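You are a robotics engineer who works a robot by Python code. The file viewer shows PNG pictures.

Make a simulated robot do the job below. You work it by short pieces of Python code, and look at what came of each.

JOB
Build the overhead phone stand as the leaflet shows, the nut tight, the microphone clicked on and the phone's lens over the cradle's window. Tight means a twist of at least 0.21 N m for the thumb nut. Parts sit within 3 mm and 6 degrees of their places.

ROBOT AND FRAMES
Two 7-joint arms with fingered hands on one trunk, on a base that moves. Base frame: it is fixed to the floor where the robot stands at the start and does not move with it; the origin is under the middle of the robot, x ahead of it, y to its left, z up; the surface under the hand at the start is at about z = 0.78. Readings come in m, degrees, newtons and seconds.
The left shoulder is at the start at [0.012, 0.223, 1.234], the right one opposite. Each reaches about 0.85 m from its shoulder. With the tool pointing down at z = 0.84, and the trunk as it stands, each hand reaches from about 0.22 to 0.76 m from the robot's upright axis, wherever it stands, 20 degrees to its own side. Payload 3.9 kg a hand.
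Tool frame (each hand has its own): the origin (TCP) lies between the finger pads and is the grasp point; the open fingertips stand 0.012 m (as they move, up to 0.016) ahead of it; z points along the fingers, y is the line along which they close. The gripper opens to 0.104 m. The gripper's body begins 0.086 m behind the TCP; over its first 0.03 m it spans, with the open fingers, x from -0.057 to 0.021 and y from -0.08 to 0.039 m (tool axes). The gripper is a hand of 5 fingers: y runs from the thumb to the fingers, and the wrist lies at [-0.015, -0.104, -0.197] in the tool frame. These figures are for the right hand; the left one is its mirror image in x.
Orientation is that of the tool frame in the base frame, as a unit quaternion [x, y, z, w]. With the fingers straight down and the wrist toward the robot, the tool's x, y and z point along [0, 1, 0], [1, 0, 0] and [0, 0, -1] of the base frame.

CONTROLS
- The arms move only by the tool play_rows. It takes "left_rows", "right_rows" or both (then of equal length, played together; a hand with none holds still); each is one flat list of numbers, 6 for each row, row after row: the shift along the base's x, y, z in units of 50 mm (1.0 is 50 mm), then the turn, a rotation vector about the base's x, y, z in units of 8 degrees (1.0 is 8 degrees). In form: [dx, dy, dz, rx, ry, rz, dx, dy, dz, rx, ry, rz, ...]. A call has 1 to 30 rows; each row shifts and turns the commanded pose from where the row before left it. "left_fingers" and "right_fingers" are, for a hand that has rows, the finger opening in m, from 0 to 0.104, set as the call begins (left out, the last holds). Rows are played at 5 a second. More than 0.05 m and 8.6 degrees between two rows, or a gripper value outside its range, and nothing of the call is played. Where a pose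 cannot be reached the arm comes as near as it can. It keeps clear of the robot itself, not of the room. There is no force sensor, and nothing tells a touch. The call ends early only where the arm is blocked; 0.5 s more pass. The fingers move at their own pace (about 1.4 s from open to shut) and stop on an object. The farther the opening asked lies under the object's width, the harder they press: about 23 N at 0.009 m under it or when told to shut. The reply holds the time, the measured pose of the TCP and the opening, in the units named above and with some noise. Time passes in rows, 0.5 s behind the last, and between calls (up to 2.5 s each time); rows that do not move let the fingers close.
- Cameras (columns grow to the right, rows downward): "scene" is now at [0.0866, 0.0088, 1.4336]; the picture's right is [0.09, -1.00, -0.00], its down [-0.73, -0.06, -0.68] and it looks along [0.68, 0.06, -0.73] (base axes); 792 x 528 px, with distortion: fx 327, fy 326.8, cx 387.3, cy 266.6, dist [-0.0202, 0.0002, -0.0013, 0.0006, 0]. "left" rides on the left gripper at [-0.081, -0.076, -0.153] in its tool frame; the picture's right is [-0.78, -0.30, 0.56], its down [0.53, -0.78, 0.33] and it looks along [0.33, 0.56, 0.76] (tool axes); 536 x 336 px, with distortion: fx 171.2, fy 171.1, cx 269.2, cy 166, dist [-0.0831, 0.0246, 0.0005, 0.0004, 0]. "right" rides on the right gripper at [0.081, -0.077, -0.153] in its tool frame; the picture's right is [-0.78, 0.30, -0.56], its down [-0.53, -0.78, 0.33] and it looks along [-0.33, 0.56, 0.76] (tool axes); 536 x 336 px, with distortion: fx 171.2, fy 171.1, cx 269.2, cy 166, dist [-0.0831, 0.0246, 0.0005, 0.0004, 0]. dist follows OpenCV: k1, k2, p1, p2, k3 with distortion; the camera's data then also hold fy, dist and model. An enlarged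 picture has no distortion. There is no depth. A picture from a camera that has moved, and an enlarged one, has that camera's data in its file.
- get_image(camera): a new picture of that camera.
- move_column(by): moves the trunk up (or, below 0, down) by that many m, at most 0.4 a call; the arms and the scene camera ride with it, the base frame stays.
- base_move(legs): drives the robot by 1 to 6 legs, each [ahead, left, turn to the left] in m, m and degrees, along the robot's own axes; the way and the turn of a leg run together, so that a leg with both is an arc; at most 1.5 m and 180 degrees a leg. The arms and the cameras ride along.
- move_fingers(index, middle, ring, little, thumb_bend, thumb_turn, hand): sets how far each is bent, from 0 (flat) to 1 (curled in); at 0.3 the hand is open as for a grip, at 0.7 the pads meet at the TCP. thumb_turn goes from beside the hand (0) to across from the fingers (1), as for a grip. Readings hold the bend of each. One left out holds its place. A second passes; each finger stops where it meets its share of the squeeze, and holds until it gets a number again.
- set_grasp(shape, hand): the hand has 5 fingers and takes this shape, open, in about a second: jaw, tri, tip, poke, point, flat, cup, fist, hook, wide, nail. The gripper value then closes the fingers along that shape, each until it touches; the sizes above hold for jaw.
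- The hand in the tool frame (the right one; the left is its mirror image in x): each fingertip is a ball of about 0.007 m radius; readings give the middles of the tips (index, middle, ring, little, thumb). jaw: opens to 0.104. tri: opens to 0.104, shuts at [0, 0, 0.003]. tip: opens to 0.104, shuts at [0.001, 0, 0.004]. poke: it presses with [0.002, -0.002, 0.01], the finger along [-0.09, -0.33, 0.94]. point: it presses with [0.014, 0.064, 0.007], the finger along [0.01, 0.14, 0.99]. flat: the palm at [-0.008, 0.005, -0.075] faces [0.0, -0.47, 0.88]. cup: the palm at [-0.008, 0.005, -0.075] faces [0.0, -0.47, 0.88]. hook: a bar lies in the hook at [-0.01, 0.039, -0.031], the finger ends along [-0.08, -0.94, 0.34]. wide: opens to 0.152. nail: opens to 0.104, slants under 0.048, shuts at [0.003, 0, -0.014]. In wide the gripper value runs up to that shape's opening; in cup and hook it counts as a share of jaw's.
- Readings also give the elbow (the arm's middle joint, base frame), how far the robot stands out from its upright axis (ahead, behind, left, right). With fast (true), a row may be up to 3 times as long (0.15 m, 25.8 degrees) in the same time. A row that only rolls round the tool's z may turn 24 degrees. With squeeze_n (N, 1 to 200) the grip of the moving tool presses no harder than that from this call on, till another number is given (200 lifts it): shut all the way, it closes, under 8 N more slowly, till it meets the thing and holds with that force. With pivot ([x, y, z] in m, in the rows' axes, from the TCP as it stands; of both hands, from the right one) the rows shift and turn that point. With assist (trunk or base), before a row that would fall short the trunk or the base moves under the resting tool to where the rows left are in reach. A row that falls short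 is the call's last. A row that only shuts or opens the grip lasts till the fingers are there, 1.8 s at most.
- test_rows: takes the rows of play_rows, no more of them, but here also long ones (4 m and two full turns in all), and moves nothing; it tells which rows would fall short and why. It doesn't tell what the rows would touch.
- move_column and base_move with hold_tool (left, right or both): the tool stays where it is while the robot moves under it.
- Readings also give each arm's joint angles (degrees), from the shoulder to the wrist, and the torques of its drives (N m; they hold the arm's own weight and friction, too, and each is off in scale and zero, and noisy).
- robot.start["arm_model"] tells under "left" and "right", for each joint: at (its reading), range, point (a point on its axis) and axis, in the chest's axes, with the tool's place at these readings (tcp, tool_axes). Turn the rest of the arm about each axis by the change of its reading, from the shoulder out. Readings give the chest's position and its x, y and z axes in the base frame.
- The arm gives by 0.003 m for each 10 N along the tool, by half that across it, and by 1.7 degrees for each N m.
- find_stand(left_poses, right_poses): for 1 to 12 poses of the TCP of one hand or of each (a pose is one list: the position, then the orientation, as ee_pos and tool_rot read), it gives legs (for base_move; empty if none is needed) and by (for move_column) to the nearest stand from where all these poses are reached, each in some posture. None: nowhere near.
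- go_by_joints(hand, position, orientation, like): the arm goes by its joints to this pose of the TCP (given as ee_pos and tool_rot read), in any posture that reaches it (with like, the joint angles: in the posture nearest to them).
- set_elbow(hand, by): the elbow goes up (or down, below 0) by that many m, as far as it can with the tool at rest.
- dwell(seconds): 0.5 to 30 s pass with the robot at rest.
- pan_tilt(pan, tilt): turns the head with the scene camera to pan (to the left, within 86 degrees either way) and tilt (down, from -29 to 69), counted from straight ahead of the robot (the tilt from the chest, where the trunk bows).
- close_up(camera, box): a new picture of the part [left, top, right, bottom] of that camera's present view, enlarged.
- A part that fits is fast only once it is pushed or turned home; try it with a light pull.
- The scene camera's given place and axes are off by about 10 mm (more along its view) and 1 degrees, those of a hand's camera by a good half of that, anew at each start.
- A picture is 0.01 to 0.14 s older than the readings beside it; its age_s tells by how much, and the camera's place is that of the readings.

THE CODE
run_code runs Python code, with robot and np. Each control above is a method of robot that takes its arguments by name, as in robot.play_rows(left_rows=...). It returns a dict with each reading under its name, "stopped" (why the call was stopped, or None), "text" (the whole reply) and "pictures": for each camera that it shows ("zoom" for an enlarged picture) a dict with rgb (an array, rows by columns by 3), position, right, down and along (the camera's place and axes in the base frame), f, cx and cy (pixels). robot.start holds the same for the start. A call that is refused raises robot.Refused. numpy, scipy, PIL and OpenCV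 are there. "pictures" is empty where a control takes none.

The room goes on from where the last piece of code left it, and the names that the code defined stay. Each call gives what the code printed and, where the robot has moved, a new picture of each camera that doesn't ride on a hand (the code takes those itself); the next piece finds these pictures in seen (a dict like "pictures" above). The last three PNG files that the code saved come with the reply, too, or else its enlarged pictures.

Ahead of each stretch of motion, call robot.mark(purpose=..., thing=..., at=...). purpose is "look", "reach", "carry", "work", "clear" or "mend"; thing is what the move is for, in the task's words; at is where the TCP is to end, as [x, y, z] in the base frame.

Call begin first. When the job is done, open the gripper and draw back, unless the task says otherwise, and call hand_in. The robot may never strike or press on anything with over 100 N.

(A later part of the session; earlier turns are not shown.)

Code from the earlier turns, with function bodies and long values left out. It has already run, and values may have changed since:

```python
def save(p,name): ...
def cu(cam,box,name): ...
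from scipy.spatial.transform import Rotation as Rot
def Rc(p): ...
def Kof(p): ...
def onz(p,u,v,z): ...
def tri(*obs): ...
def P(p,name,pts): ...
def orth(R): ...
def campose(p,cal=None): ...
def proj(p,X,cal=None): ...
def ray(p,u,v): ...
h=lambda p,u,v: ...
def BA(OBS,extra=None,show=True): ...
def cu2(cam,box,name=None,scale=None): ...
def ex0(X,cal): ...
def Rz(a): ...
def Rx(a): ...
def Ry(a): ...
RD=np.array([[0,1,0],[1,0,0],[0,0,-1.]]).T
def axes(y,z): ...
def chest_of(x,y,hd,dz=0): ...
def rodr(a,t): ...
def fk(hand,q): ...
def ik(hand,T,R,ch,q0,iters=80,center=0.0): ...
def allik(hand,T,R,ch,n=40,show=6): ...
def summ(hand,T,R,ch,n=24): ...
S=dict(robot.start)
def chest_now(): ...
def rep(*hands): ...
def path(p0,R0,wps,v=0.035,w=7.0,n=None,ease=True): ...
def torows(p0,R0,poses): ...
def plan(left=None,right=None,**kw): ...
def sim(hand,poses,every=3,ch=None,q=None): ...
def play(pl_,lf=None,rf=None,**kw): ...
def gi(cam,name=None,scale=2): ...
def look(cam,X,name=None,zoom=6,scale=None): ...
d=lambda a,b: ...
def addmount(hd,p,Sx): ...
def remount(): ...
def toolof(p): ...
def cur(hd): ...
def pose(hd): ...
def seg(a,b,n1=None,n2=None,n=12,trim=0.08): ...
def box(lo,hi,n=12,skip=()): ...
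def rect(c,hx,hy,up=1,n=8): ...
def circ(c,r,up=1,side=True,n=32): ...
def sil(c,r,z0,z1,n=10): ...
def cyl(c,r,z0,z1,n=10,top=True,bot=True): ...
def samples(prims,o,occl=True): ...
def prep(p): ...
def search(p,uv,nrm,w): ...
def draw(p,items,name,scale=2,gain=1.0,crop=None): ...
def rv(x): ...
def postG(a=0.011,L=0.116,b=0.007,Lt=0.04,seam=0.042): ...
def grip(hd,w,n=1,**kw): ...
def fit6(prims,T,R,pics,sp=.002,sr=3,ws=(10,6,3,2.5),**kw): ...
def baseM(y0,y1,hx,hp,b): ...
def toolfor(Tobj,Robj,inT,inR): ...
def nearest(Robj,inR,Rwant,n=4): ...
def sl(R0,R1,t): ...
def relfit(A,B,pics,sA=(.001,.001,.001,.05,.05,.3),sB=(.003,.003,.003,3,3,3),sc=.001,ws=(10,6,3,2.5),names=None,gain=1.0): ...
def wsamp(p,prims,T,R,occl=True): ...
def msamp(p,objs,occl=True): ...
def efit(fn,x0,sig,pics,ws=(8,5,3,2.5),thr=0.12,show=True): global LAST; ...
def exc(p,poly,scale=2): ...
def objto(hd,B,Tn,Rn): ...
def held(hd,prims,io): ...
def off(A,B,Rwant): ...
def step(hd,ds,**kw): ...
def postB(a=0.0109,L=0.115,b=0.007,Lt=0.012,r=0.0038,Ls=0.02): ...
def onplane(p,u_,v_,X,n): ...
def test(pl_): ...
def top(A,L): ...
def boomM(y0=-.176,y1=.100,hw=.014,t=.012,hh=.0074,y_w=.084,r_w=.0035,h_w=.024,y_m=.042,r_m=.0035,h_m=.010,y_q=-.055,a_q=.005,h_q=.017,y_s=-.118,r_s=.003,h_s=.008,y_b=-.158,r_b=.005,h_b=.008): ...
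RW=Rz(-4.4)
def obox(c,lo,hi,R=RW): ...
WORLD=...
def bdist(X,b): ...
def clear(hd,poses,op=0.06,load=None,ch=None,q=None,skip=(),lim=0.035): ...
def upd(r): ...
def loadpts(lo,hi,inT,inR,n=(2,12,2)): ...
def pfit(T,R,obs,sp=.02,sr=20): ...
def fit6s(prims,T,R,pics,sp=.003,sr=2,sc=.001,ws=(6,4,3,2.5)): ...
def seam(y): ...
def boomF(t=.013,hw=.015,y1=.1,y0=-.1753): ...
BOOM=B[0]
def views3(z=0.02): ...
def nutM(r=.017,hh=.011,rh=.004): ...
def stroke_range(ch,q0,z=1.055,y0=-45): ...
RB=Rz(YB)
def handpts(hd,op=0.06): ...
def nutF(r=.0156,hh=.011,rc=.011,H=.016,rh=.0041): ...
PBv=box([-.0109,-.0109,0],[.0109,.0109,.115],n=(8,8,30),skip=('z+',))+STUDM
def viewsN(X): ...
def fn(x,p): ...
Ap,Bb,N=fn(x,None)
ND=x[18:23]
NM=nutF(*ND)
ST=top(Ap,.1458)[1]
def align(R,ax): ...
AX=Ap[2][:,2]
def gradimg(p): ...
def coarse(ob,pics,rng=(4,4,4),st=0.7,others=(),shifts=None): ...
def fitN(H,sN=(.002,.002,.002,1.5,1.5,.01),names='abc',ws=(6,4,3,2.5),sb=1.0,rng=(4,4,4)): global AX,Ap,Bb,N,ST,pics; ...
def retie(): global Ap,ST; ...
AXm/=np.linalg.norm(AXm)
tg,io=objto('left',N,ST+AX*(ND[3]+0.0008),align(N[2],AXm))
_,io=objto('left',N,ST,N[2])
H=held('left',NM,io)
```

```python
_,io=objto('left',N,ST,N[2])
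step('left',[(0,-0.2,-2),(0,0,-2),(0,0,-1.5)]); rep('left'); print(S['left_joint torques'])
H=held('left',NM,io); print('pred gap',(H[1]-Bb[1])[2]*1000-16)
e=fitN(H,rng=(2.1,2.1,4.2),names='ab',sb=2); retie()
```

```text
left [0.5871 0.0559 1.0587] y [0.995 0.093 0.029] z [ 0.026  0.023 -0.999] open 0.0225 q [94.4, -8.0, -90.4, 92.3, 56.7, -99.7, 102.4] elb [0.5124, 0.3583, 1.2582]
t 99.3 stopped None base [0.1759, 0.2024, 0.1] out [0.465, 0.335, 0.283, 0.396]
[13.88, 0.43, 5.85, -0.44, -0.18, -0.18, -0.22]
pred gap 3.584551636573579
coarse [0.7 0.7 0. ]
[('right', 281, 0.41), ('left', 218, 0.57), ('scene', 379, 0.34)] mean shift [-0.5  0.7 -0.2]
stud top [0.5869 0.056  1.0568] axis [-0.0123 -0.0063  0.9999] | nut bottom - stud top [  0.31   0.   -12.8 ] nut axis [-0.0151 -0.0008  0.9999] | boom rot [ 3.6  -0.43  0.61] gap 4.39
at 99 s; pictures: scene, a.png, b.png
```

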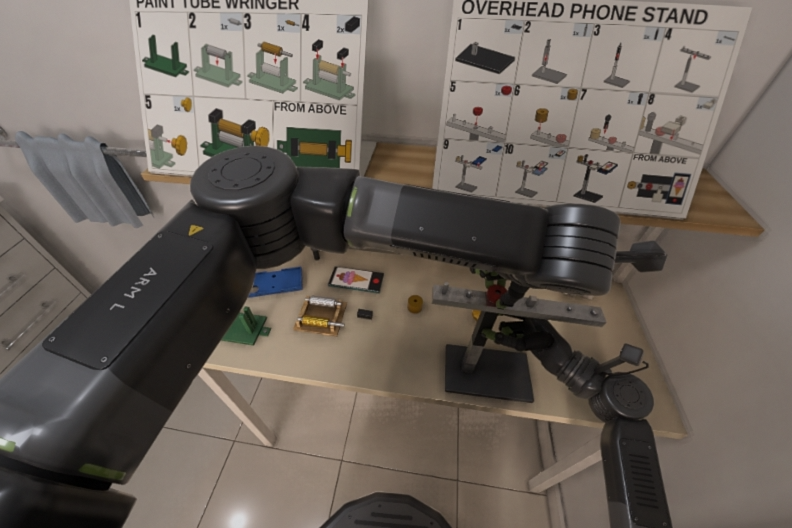

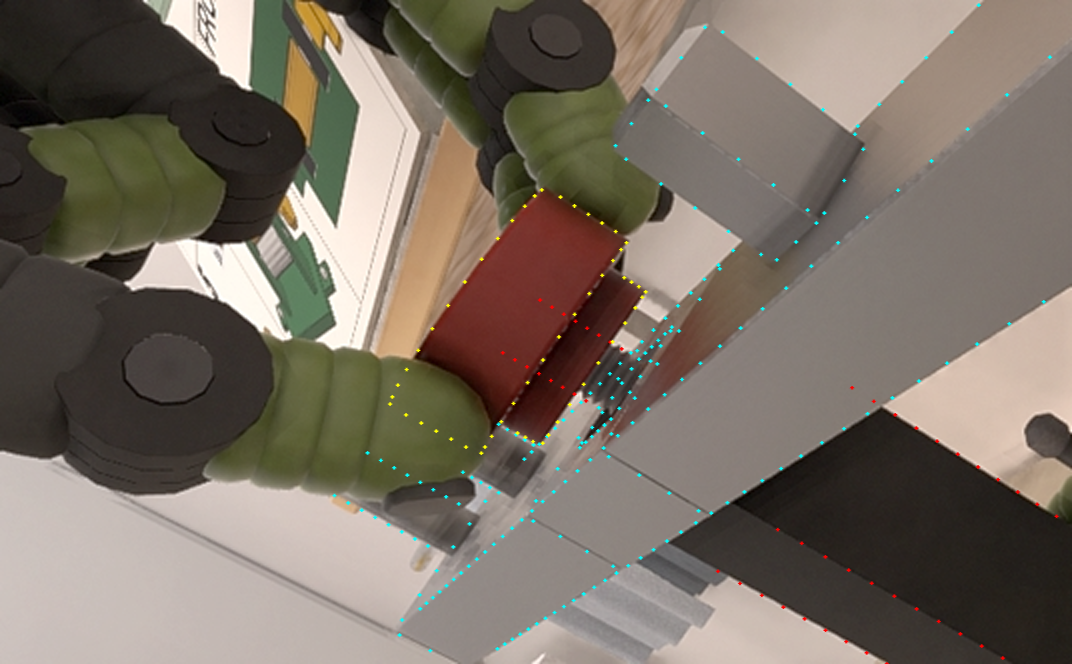

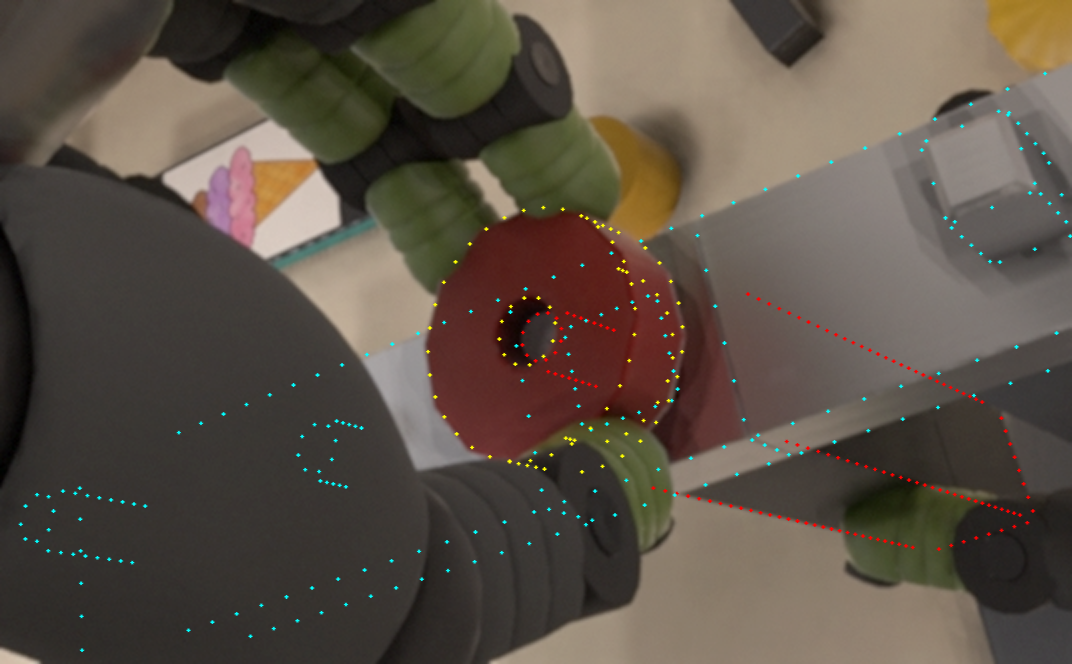

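```python
def turnposes(deg,dz=0.0,c=None,ax=None,n=None):
    T_,R_=pose('left'); c=N[1] if c is None else c; ax=AX if ax is None else ax
    n=n or int(np.ceil(abs(deg)/8.4))+1; wg=np.ones(n); wg[0]=wg[-1]=0.5; u_=np.cumsum(wg)/wg.sum()
    return [((c+Rot.from_rotvec(np.radians(deg*t)*ax).apply(T_-c)+ax*dz*t),Rot.from_rotvec(np.radians(deg*t)*ax).as_matrix()@R_) for t in u_]
def nutc():
    """nut's centre as the left hand's own camera sees it"""
    p=look('left',N[1],None,zoom=4.5); ob=coarse((NM,N[1],N[2]),[p],(3,3,0))
    T,R=fit6(NM,ob[1],ob[2],[p],sp=[.002,.002,.0005],sr=.01,ws=(5,3,2.5),show=False); Th,Rh=toolof(p); return T,Rh.T@(T-Th),p
c_,nT,p=nutc(); print(c_,nT)
WORLD['boom']=obox(Bb[1],[-.015,-.175,-.0135],[.015,.1,0],Bb[2])
for k,lo,hi in(('sq',[-.005,-.06,0],[.005,-.05,.017]),('pinW',[-.004,.079,0],[.004,.087,.024]),('pinM',[-.004,.039,0],[.004,.047,.0104])): WORLD[k]=obox(Bb[1],lo,hi,Bb[2])
ps_=turnposes(-160,c=c_); clear('left',ps_,op=0.025,skip=('stud','post'),lim=0.03); sim('left',ps_,4)
if test({'left':ps_}):
    robot.mark(purpose='work',thing='thumb nut',at=ps_[-1][0].tolist())
    play({'left':ps_}); rep('left'); print(S['left_joint torques'])
    e=fitN((NM,N[1]-[0,0,0.001],N[2]),rng=(2.1,2.1,2.8),sb=2); retie()
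```

```text
coarse [-0.2  0.5  0. ]
  d [0.18 0.34 0.27] [ 0. -0.  0.]
[0.587  0.0568 1.0602] [ 0.0009 -0.     -0.0015]
left 21 rows; end q [  87.  -13.  -78.   44.  116. -100.  -93.] elbow [0.5  0.33 1.22] ikerr 0.0 | {'boom/tip': (0.007, 0), 'boom/dip': (0.023, 19), 'boom/thumbtip': (0.007, 17), 'pinM/tip': (0.023, 0), 'pinM/thumbtip': (0.01, 13), 'sq/tip': (0.022, 8), 'sq/dip': (0.018, 9), 'sq/pip': (0.025, 11), 'pinM/thumb': (0.024, 11), 'leaflets/wrist': (-0.008, 20), 'sq/curl': (0.028, 20)}
0 [0.587 0.056 1.059] [ 94.  -7. -91.  93.  56. -97.  99.] err 0.0 elbow [0.51 0.37 1.26] wrist [0.48 0.06 1.25]
4 [0.587 0.056 1.059] [ 94.   3. -90. 100.  57. -76.  71.] err 0.0 elbow [0.51 0.42 1.26] wrist [0.5  0.12 1.25]
8 [0.586 0.056 1.059] [ 92.  10. -88.  97.  72. -59.  30.] err 0.0 elbow [0.51 0.46 1.25] wrist [0.54 0.16 1.25]
12 [0.586 0.057 1.059] [ 88.   8. -83.  85.  98. -60. -21.] err 0.0 elbow [0.51 0.45 1.22] wrist [0.6  0.16 1.26]
16 [0.586 0.057 1.059] [ 85.  -1. -78.  65. 112. -80. -62.] err 0.0 elbow [0.51 0.4  1.21] wrist [0.66 0.14 1.26]
20 [0.587 0.058 1.059] [  87.  -13.  -78.   44.  116. -100.  -93.] err 0.0 elbow [0.5  0.33 1.22] wrist [0.69 0.09 1.26]
in reach
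left [0.5872 0.0555 1.0582] y [-0.904 -0.429  0.003] z [ 0.004 -0.015 -1.   ] open 0.0225 q [90.0, -11.9, -82.6, 45.8, 121.7, -97.4, -93.2] elb [0.5062, 0.3382, 1.231]
t 103.9 stopped None base [0.1759, 0.2024, 0.1] out [0.571, 0.338, 0.286, 0.397]
[16.07, -1.18, 4.7, 0.36, 0.5, 0.09, -0.2]
coarse [-0.  -0.7  0. ]
[('right', 270, 0.36), ('left', 146, 0.92), ('scene', 356, 0.38)] mean shift [ 0.6 -0.1 -1. ]
stud top [0.586  0.0553 1.057 ] axis [-0.0217 -0.0145  0.9997] | nut bottom - stud top [  0.78  -0.15 -13.92] nut axis [-0.01   -0.0133  0.9999] | boom rot [ 4.14 -0.72 -0.13] gap 3.83
at 104 s; pictures: scene, a.png, b.png, c.png
```

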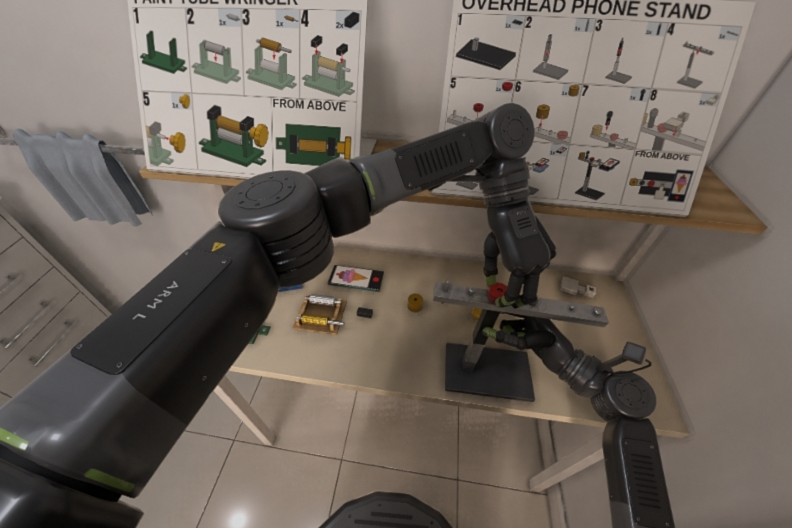

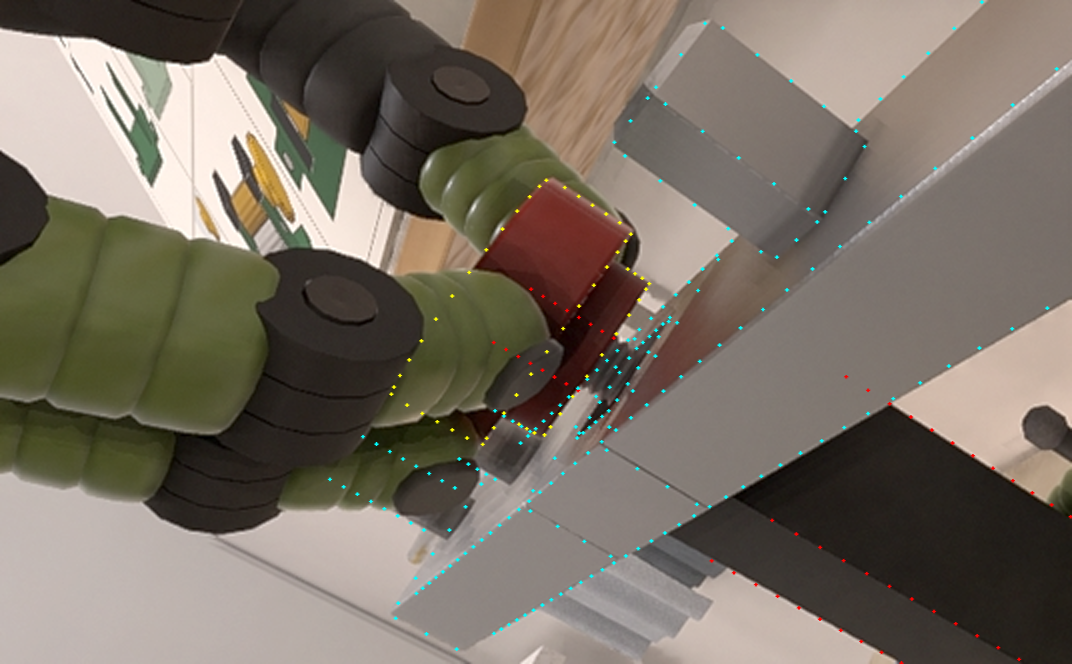

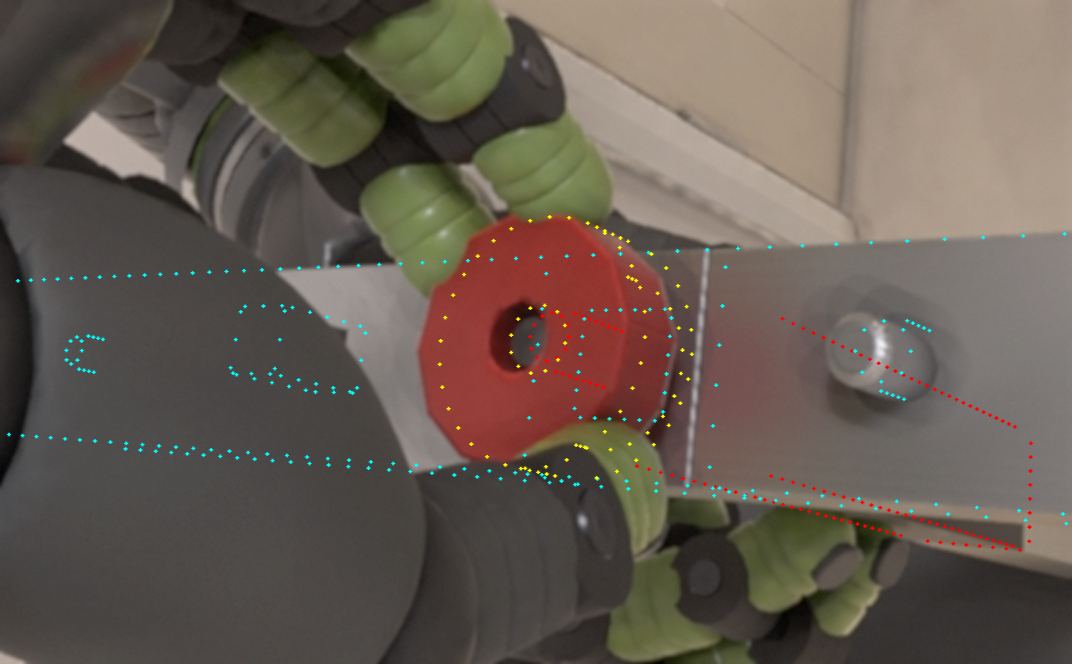

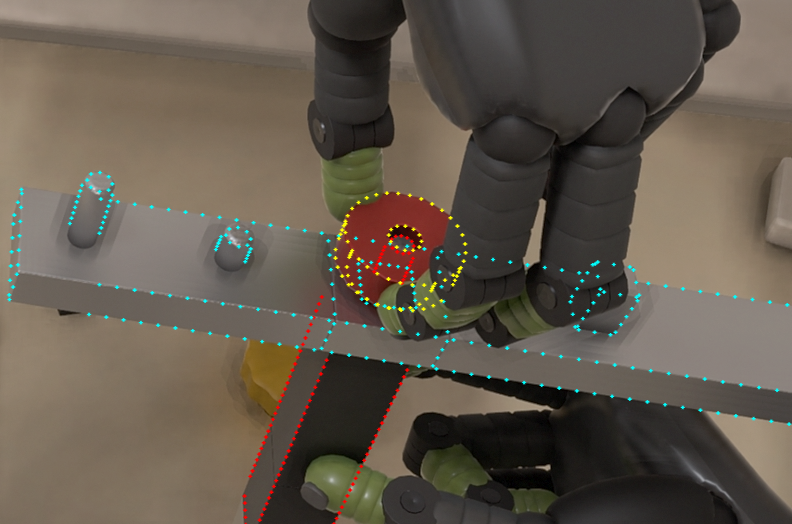

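```python
WORLD['leaflets']=obox([.7126,-.255,1.126],[0,0,0],[.02,.98,.36],RW@Ry(20))
def nutc(name=None):
    p=look('left',N[1],None,zoom=4.5); ob=coarse((NM,N[1],N[2]),[p],(5,5,0),st=.5)
    T,R=fit6(NM,ob[1],ob[2],[p],sp=[.002,.002,.0005],sr=.01,ws=(5,3,2.5),show=False); Th,Rh=toolof(p)
    if name: draw(p,[(NM,T,R)],name)
    return T,Rh.T@(T-Th),p
AX0=np.array([-.011,-.014,1]); AX0/=np.linalg.norm(AX0)
c_,nT,p=nutc(); print(c_,nT)
T_,R_=pose('left')
Rs=align(-Rz(5)@RD*[-1,-1,1]*[1,1,1],AX0) if False else Rot.from_rotvec(np.cross([0,0,1],AX0)).as_matrix()@Rz(5)@RD
Ts=c_-AX0*0.0015+[0,0,0.002]
n=20; wg=np.ones(n); wg[0]=wg[-1]=.5; u_=np.cumsum(wg)/wg.sum()
ps_=[(T_,R_)]+[(T_+(Ts-T_)*min(1,3*t),sl(R_,Rs,t)) for t in u_]
rw=np.array(torows(T_,R_,ps_)).reshape(-1,6); print(np.linalg.norm(rw[:,3:],axis=1).max()*8, rw[5])
```

```text
coarse [ 1. -2.  0.]
  d [ 0.1  -0.02  0.15] [-0. -0. -0.]
[0.5877 0.0529 1.0591] [ 0.0026  0.0007 -0.0009]
8.400983979380097 [ 0.0017 -0.0082  0.0045 -0.0051 -0.      1.0501]
at 104 s; pictures: 566_zoom.png
```

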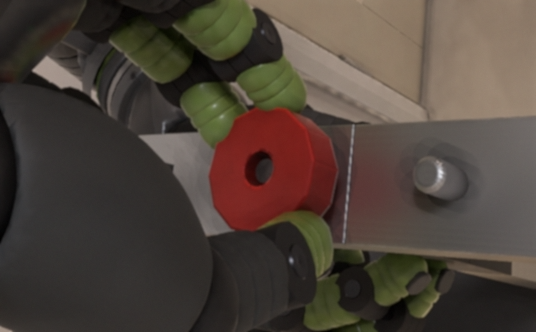

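```python
Ts=T_+[0,-0.0008,0.0022]
ps_=[(T_,R_)]+[(T_+(Ts-T_)*min(1,4*t),sl(R_,Rs,t)) for t in u_]
robot.mark(purpose='reach',thing='thumb nut',at=Ts.tolist())
upd(robot.play_rows(left_rows=torows(T_,R_,ps_),left_fingers=0.041)); rep('left')
c_,nT,p=nutc(); print(c_,nT)
e=fitN((NM,N[1],N[2]),rng=(2.1,2.1,2.1),sb=2); retie()
```

```text
left [0.5868 0.0562 1.0579] y [0.996 0.09  0.011] z [ 0.011  0.008 -1.   ] open 0.042 q [98.2, -7.5, -93.4, 92.7, 61.4, -95.4, 104.5] elb [0.5093, 0.3601, 1.2768]
t 109.4 stopped None base [0.1759, 0.2024, 0.1] out [0.471, 0.336, 0.283, 0.397]
coarse [1.5 2.  0. ]
  d [0.02 0.09 0.46] [ 0. -0.  0.]
[0.5882 0.057  1.0594] [ 0.0007  0.0014 -0.0016]
coarse [ 0.7  1.4 -0. ]
[('right', 285, 0.42), ('left', 226, 0.55), ('scene', 376, 0.37)] mean shift [0.2 0.1 0. ]
stud top [0.587  0.0559 1.0567] axis [-0.0103 -0.0105  0.9999] | nut bottom - stud top [  0.27   0.16 -13.44] nut axis [-0.018  -0.0153  0.9997] | boom rot [ 3.93 -0.3   0.78] gap 3.96
at 109 s; pictures: scene, a.png, b.png, c.png
```

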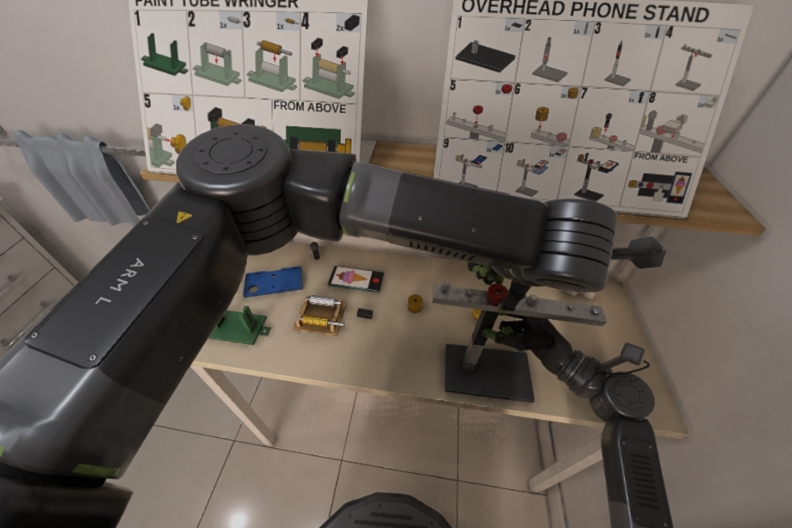

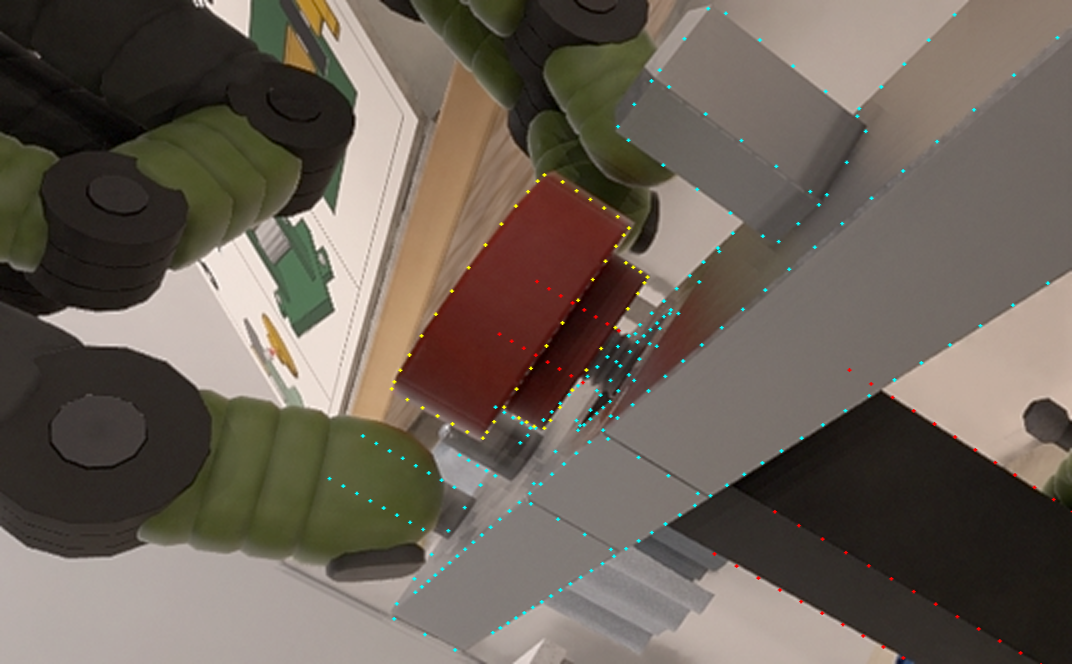

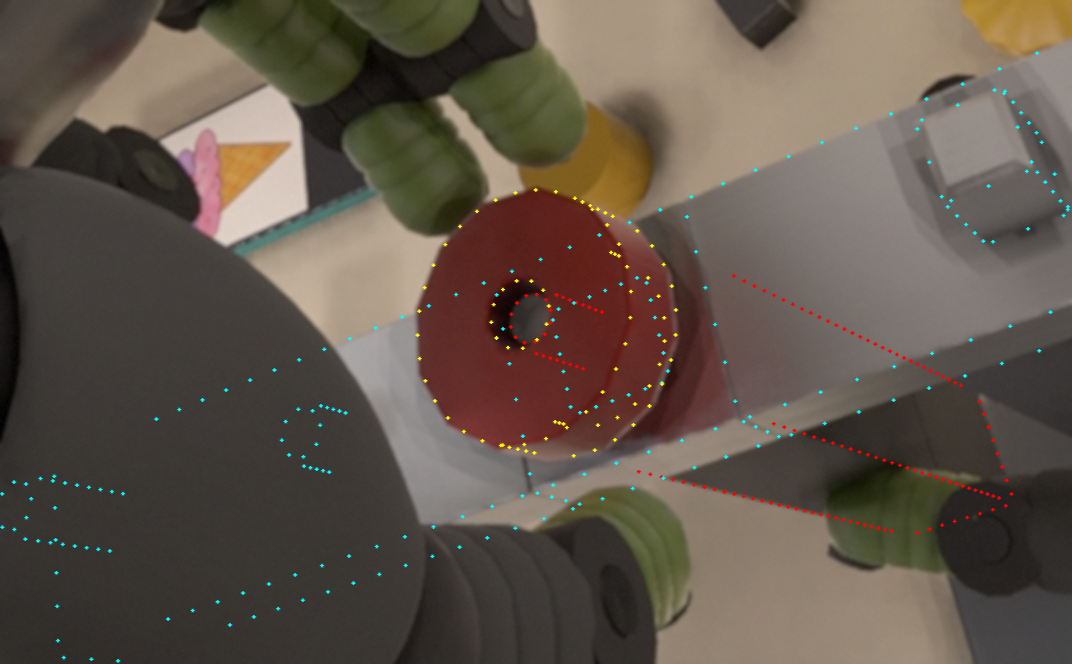

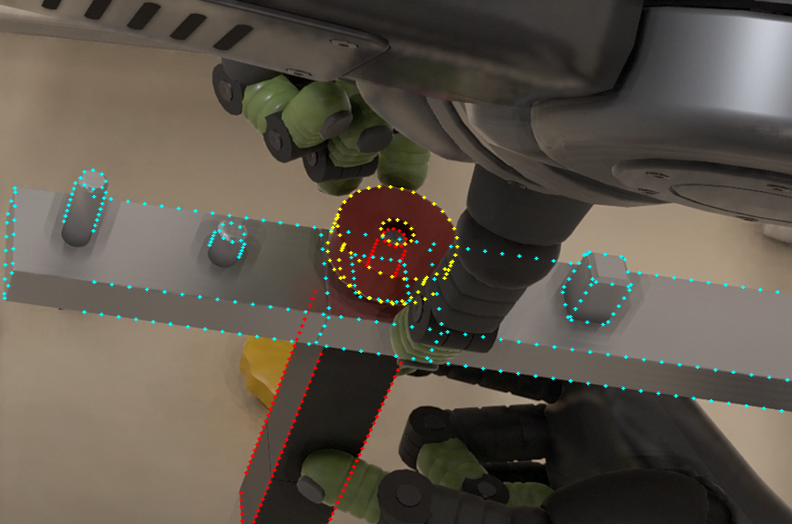

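```python
UP=np.array([-.011,-.009,1]); UP/=np.linalg.norm(UP)
def roll(deg,fingers,shift=(0,0,0),rate=16,**kw):
    n=int(np.ceil((abs(deg)-14)/rate)); mid=(abs(deg)-14)/n; sg=np.sign(deg)
    rows=[[0]*6]+[[0,0,0]+list(UP*sg*a/8) for a in [7]+[mid]*n+[7]]
    rows[-1][:3]=[s_/50 for s_ in shift]
    r=upd(robot.play_rows(left_rows=[float(a) for r_ in rows for a in r_],left_fingers=fingers,**kw))
    if r['stopped']: print('STOPPED',r['stopped'])
    return r
def gapR(name=None):
    """gap under the nut and the boom's droop, from the right camera alone"""
    p=look('right',ST+[0,0,-0.009],None,zoom=4)
    xs=efit(lambda x,p:[(PBv,Ap[1]+x,Ap[2]),(BOOM,Bb[1]+x,Bb[2])],np.zeros(3),[.0012]*3,[p],ws=(10,6,3),show=False)
    ob=coarse((NM,N[1],N[2]),[p],(0.5,0,1.5),st=.25,shifts=[xs])
    fn=lambda x,p:[(BOOM,Bb[1]+xs+x[:3],rv([x[3],0,x[4]])@Bb[2]),(NM,ob[1]+xs+x[:3]+x[5:8],ob[2])]
    x=efit(fn,np.zeros(8),[.0005,.0002,.0005,1.5,.5,.0003,.0001,.001],[p],ws=(6,4,3,2.5),show=False); b,n_=fn(x,p)
    if name: draw(p,[b,n_],name,gain=1.3)
    return (n_[1]-b[1])[2]*1000-ND[3]*1000, np.degrees(Rot.from_matrix(b[2]@RB.T).as_rotvec()).round(2), n_[1]-xs-x[:3]
print(gapR()[:2])
robot.mark(purpose='work',thing='thumb nut',at=pose('left')[0].tolist())
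for i in range(3):
    roll(-160,0.0,shift=(0,0,-0.5),rate=12.5); print('end',pose('left')[0],S['left_opening'],S['left_joint torques'],S['left_joint angles'],S['time_s'])
    roll(160,0.041); g,br,Tn=gapR('a.png'); N=(NM,np.r_[N[1][:2],Tn[2]],N[2]); c_,nT,p=nutc('b.png'); print('gap',g,br,'nut in tool',nT,S['left_joint angles'],S['time_s'])
    if S['stopped'] or np.linalg.norm(nT[:2])>0.003: break
```

```text
coarse [0.5 0.  0. ]
(np.float64(3.979445433259423), array([ 3.92, -0.3 ,  0.73]))
end [0.5871 0.0536 1.0572] 0.0221 [16.91, -3.6, 6.61, 1.22, 1.83, 0.11, -0.09] [89.8, -13.0, -83.0, 44.3, 121.3, -98.0, -94.1] 113.4
coarse [ 0.5  0.  -0.2]
coarse [ 0.5 -0.5  0. ]
  d [-0.3  -0.02  0.37] [ 0. -0. -0.]
gap 3.525535694099828 [ 4.08 -0.31  0.6 ] nut in tool [-0.0005  0.0011 -0.0013] [102.6, -7.7, -97.5, 93.1, 65.3, -91.2, 106.4] 117.3
end [0.5855 0.054  1.0567] 0.0217 [16.13, -0.85, 5.18, 0.53, 0.94, -0.09, -0.04] [91.9, -13.1, -87.0, 44.1, 125.5, -96.9, -94.6] 121.6
coarse [ 0.5  0.  -1. ]
coarse [-1.  0.  0.]
  d [-0.12  0.3   0.35] [ 0. -0.  0.]
gap 3.067604221735989 [ 4.22 -0.31  0.61] nut in tool [-0.0007 -0.0006 -0.0026] [104.9, -7.9, -99.5, 93.0, 67.6, -88.6, 107.2] 125.8
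end [0.5872 0.0553 1.0557] 0.021 [18.33, -0.7, 5.53, 0.54, 0.86, -0.04, -0.06] [89.8, -13.1, -83.0, 44.3, 120.8, -98.3, -93.7] 130.3
coarse [ 0.5  0.  -1.2]
coarse [1. 1. 0.]
  d [-0.18  0.04  0.51] [ 0. -0.  0.]
gap 2.3946668827886324 [ 4.13 -0.31  0.58] nut in tool [-0.0005 -0.0012 -0.002 ] [102.1, -7.6, -96.8, 92.9, 64.8, -91.7, 106.2] 134.4
at 134 s; pictures: scene, a.png, b.png
```

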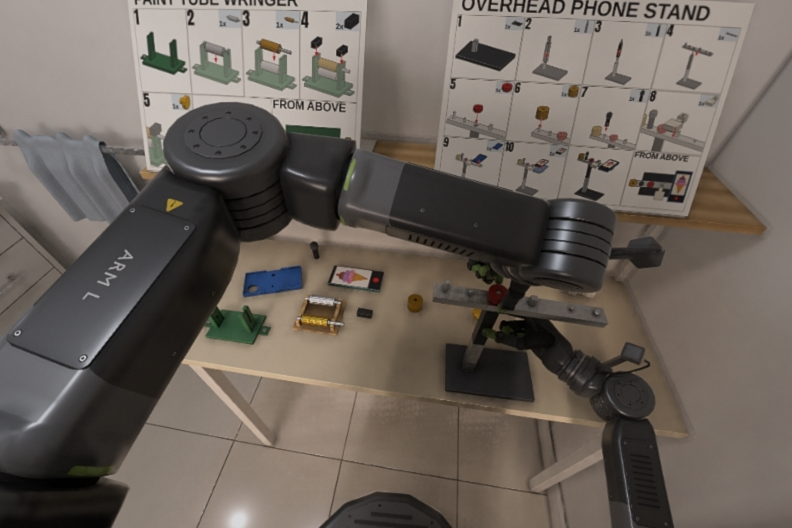

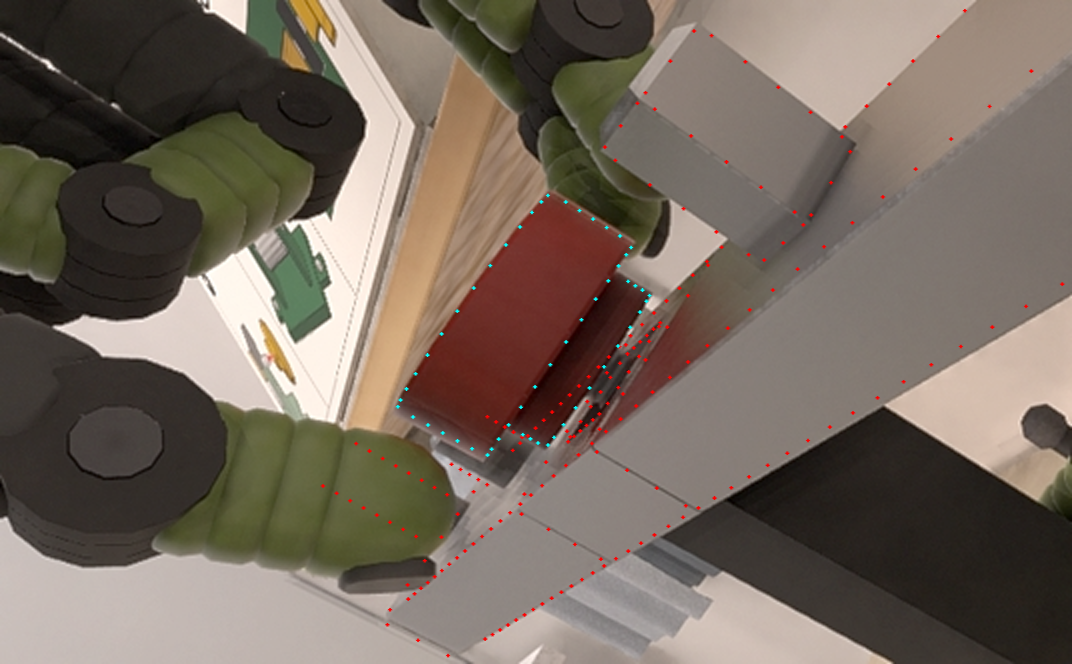

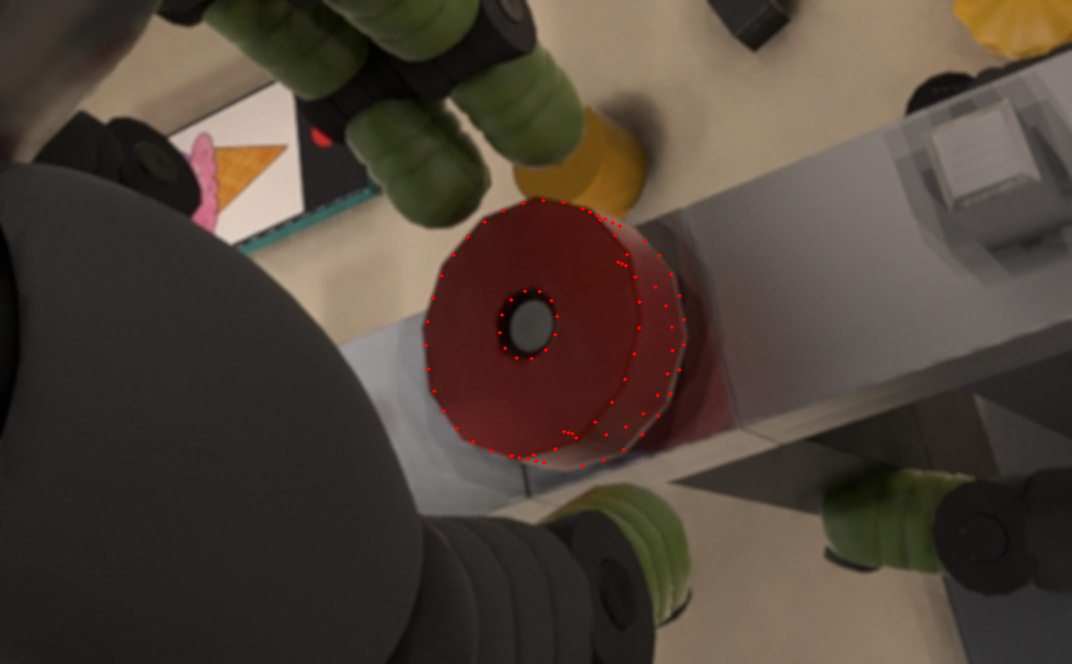

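```python
for i in range(3):
    roll(-160,0.0,shift=(0,0,-0.45),rate=12.5); print('end',pose('left')[0],S['left_opening'],S['left_joint torques'],S['left_joint angles'],S['time_s'])
    roll(160,0.041); g,br,Tn=gapR('a.png'); N=(NM,np.r_[N[1][:2],Tn[2]],N[2]); c_,nT,p=nutc('b.png'); print('gap',g,br,'nut in tool',nT,S['left_joint angles'],S['time_s'])
    if S['stopped'] or np.linalg.norm(nT[:2])>0.003 or br[0]<3: break
```

```text
end [0.5871 0.0547 1.0549] 0.0192 [16.65, -0.69, 5.49, 0.19, 1.13, -0.1, 0.02] [91.7, -13.0, -86.8, 44.4, 125.0, -96.9, -94.6] 139.2
coarse [ 0.2  0.  -0.5]
coarse [1. 0. 0.]
  d [-0.24 -0.19  0.45] [-0. -0. -0.]
gap 1.930779383869064 [ 4.21 -0.31  0.44] nut in tool [-0.0004  0.0023 -0.0007] [106.2, -8.2, -100.9, 93.4, 68.6, -87.3, 108.3] 143.3
end [0.5855 0.0557 1.0554] 0.0201 [16.51, -3.22, 5.97, 1.16, 1.73, -0.14, -0.05] [90.2, -13.0, -84.7, 44.5, 122.7, -97.5, -94.4] 147.6
coarse [ 0.5  0.  -0.8]
coarse [0.5 0.5 0. ]
  d [0.14 0.06 0.35] [ 0. -0.  0.]
gap 1.2379875241344802 [ 3.99 -0.3   0.81] nut in tool [ 0.0008  0.0026 -0.0014] [103.7, -7.8, -98.0, 93.4, 66.0, -90.4, 107.0] 151.5
end [0.5862 0.0557 1.0553] 0.0231 [15.89, -2.71, 6.49, 1.92, 2.03, -0.15, 0.05] [91.0, -13.1, -84.9, 44.4, 123.2, -97.6, -94.4] 155.7
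coarse [ 0.2  0.  -0.5]
coarse [ 0.  -1.5  0. ]
  d [ 0.3  -0.07  0.21] [ 0. -0. -0.]
gap 0.9330322036272509 [ 3.84 -0.31  0.44] nut in tool [-0.0014  0.0001 -0.0025] [103.3, -7.9, -98.6, 93.1, 66.0, -89.8, 106.9] 160.2
at 160 s; pictures: scene, a.png, b.png
```

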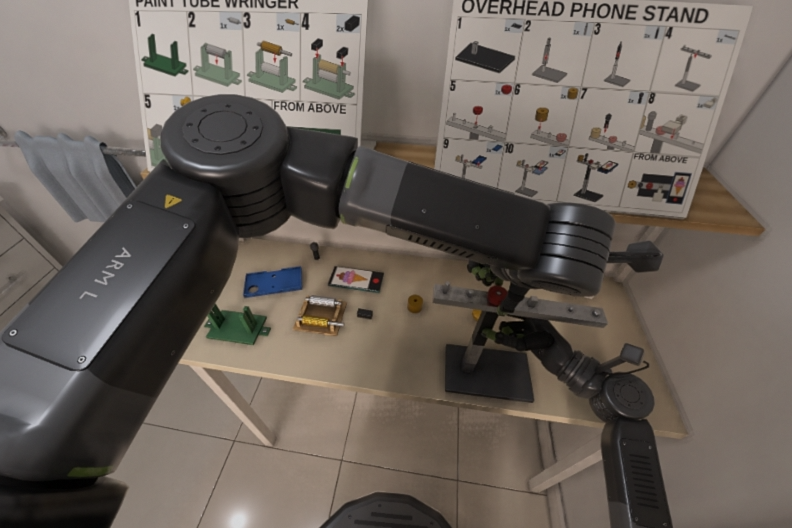

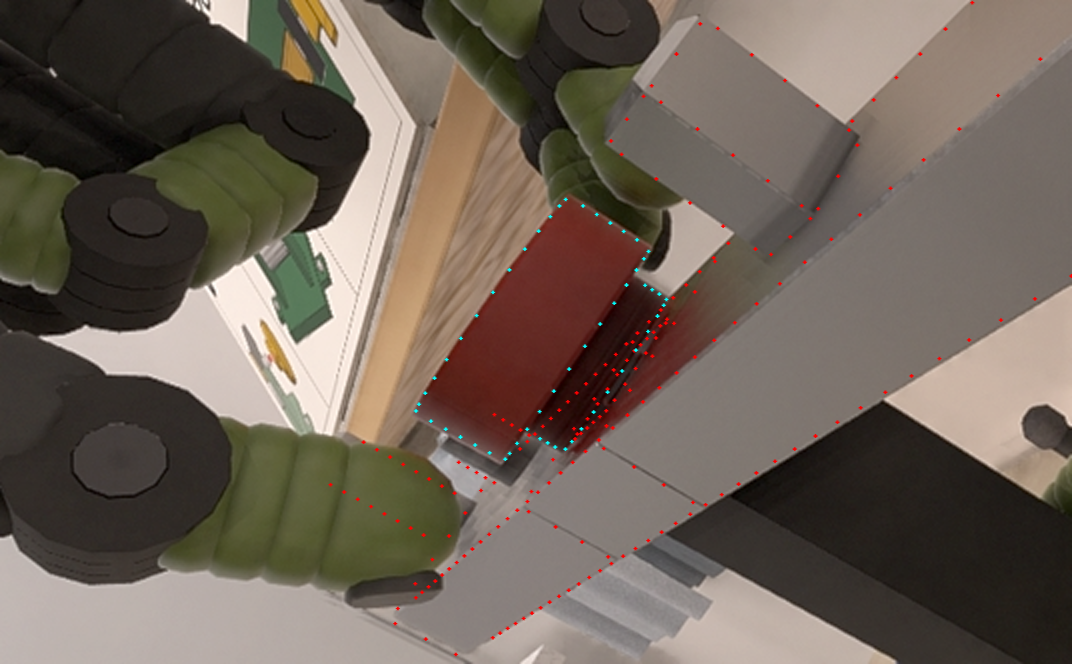

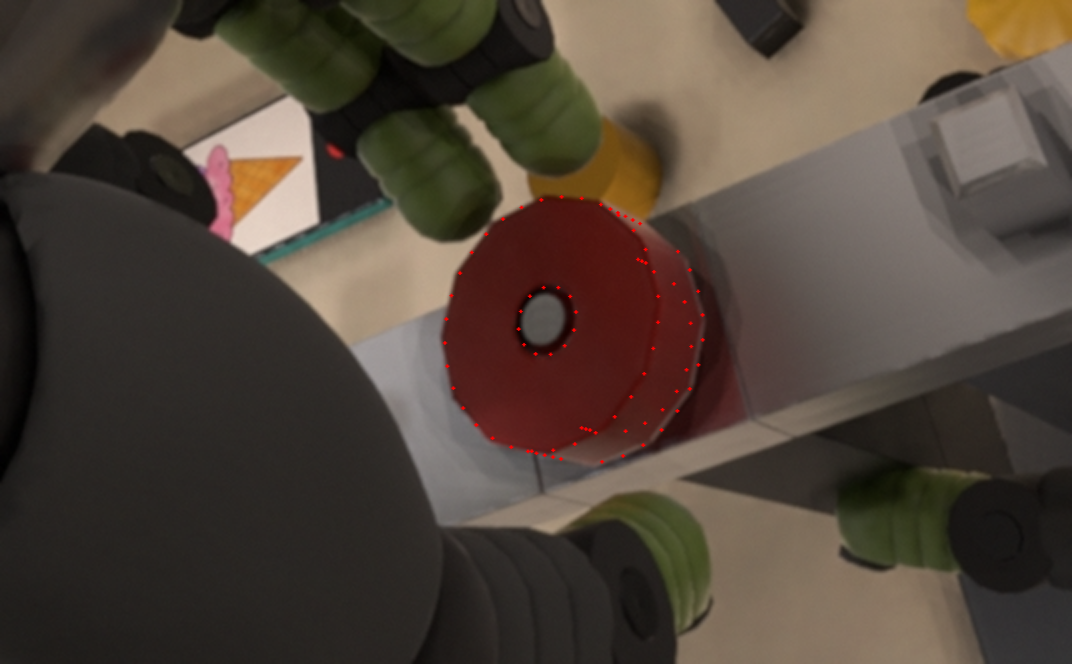

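```python
def polyM(r=.0160):
    a=np.radians(np.arange(13)*30); q=np.c_[r*np.cos(a),r*np.sin(a),0*a]; up=np.array([0,0,1.])
    return [seg(q[i],q[i+1],up,up,6,0.12) for i in range(12)]+circ([0,0,0],.0042,1,False,12)
PM=polyM()
def phase(name=None):
    c_,nT,p=nutc(); best=None
    for a0 in(0,10,20):
        x=efit(lambda x,p:(polyM(x[3]),c_+[x[0],x[1],0],Rz(x[2])),[0,0,a0,.0159],[.0007,.0007,8,.0002],[p],ws=(3,2.5,2),show=False,thr=0.15)
        if best is None or LAST[0][2]<best[0]: best=(LAST[0][2],x)
    x=best[1]; Th,Rh=toolof(p); yaw=np.degrees(np.arctan2(Rh[1,1],Rh[0,1]))
    if name: draw(p,[(polyM(x[3]),c_+[x[0],x[1],0],Rz(x[2]))],name,gain=1.2)
    print('  hand yaw %.1f nut phase %.1f in hand %.1f res %.2f'%(yaw,x[2]%30,(x[2]-yaw)%30,best[0]),'nT',(nT*1000).round(1)); return x[2],yaw
import io as _io, contextlib
def quiet(f,*a,**k):
    b=_io.StringIO()
    with contextlib.redirect_stdout(b): r=f(*a,**k)
    for l in b.getvalue().splitlines():
        if 'hand yaw' in l: print(l)
    return r
def status(n1='a.png',n2='b.png'):
    global N
    g,br,Tn=quiet(gapR,n1); N=(NM,np.r_[N[1][:2],Tn[2]],N[2]); quiet(phase,n2); print('  gap %.2f'%g,'boom',br,'L',S['left_joint torques'],'R',S['right_joint torques'],S['left_opening'])
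def rollc(deg,fingers=None,shift=(0,0,0),rate=12.5):
    n=int(np.ceil(abs(deg)/rate)) if abs(deg)>30 else int(np.ceil(abs(deg)/6)); sg=np.sign(deg)
    seq=[abs(deg)/n]*n if abs(deg)<=30 else [7]+[(abs(deg)-14)/(n-1)]*(n-1)+[7]
    rows=[[0,0,0]+list(UP*sg*a/8) for a in seq]; rows[-1][:3]=[s_/50 for s_ in shift]
    r=upd(robot.play_rows(left_rows=[float(a) for r_ in rows for a in r_]))
    if r['stopped']: print('STOPPED',r['stopped'])
status()
roll(-80,0.0,rate=12); status()
```

```text
hand yaw 4.5 nut phase 13.2 in hand 8.7 res 0.43 nT [-1.4  0.  -2.5]
  gap 0.94 boom [ 3.85 -0.31  0.43] L [14.43, 1.69, 6.77, -1.53, -0.7, -0.06, -0.1] R [5.23, 3.61, 1.57, 9.64, 0.87, -0.14, -0.23] 0.042
  hand yaw -75.4 nut phase 26.4 in hand 11.8 res 0.50 nT [-1.5  1.1 -1.4]
  gap 0.73 boom [ 3.58 -0.31  0.38] L [16.29, -2.06, 8.79, 0.38, 0.4, 1.42, -0.08] R [5.82, 2.49, 1.08, 8.8, 0.63, 0.09, -0.18] 0.0232
at 163 s; pictures: scene, a.png, b.png
```

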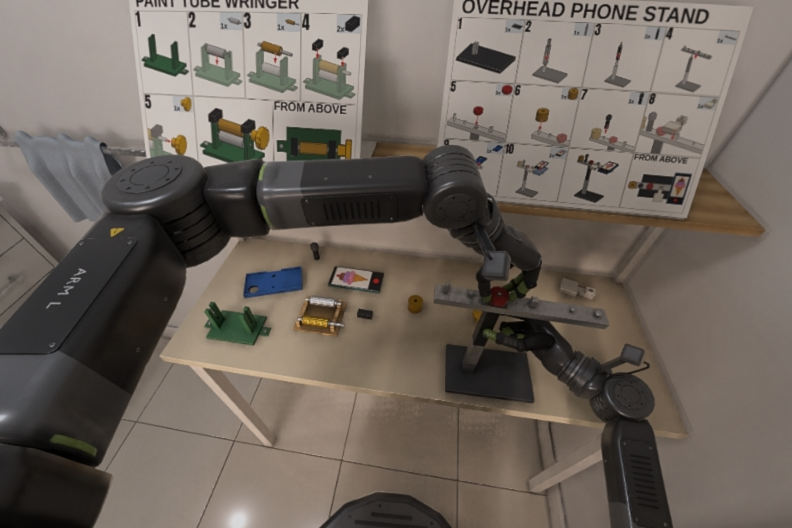

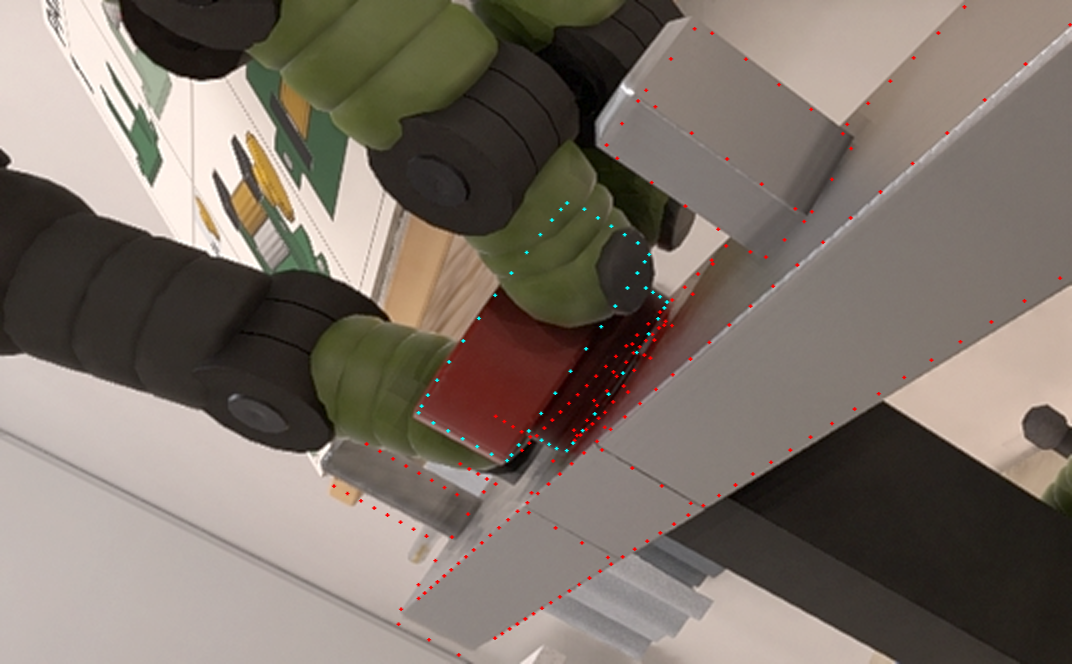

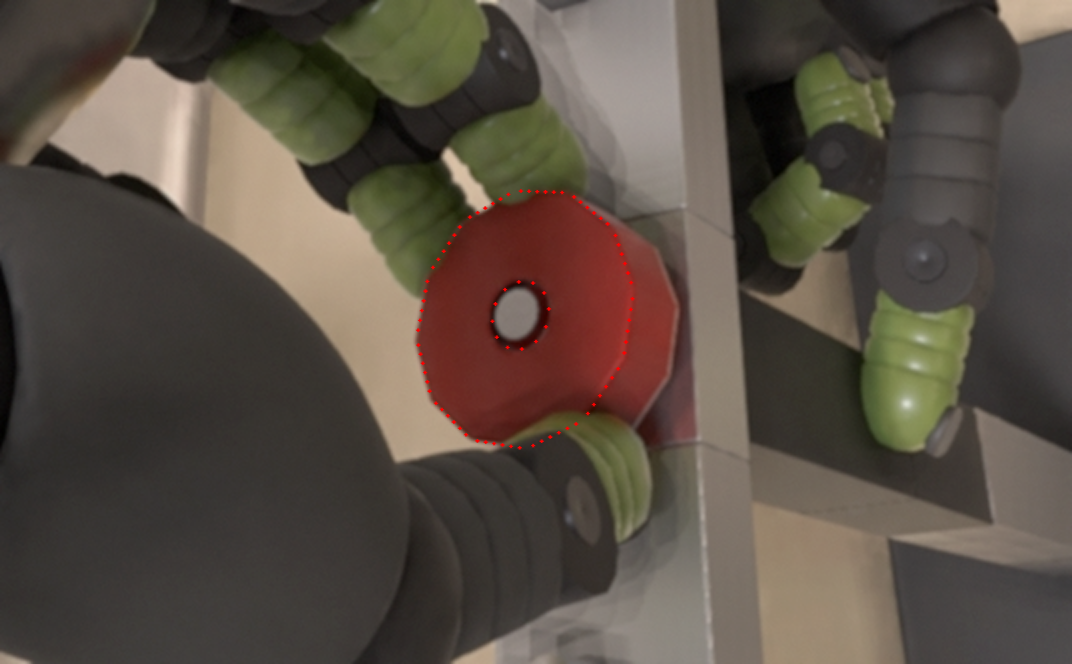

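```python
rollc(-80,shift=(0,0,-0.3)); status()
```

```text
hand yaw -155.5 nut phase 4.9 in hand 10.4 res 0.51 nT [-0.9  0.8 -1.7]
  gap 0.36 boom [ 3.13 -0.32  0.04] L [17.94, -1.3, 6.07, 1.1, 1.53, -0.52, 0.02] R [5.9, 2.85, 1.78, 9.16, 0.72, 0.31, -0.18] 0.0228
at 165 s; pictures: scene, a.png, b.png
```

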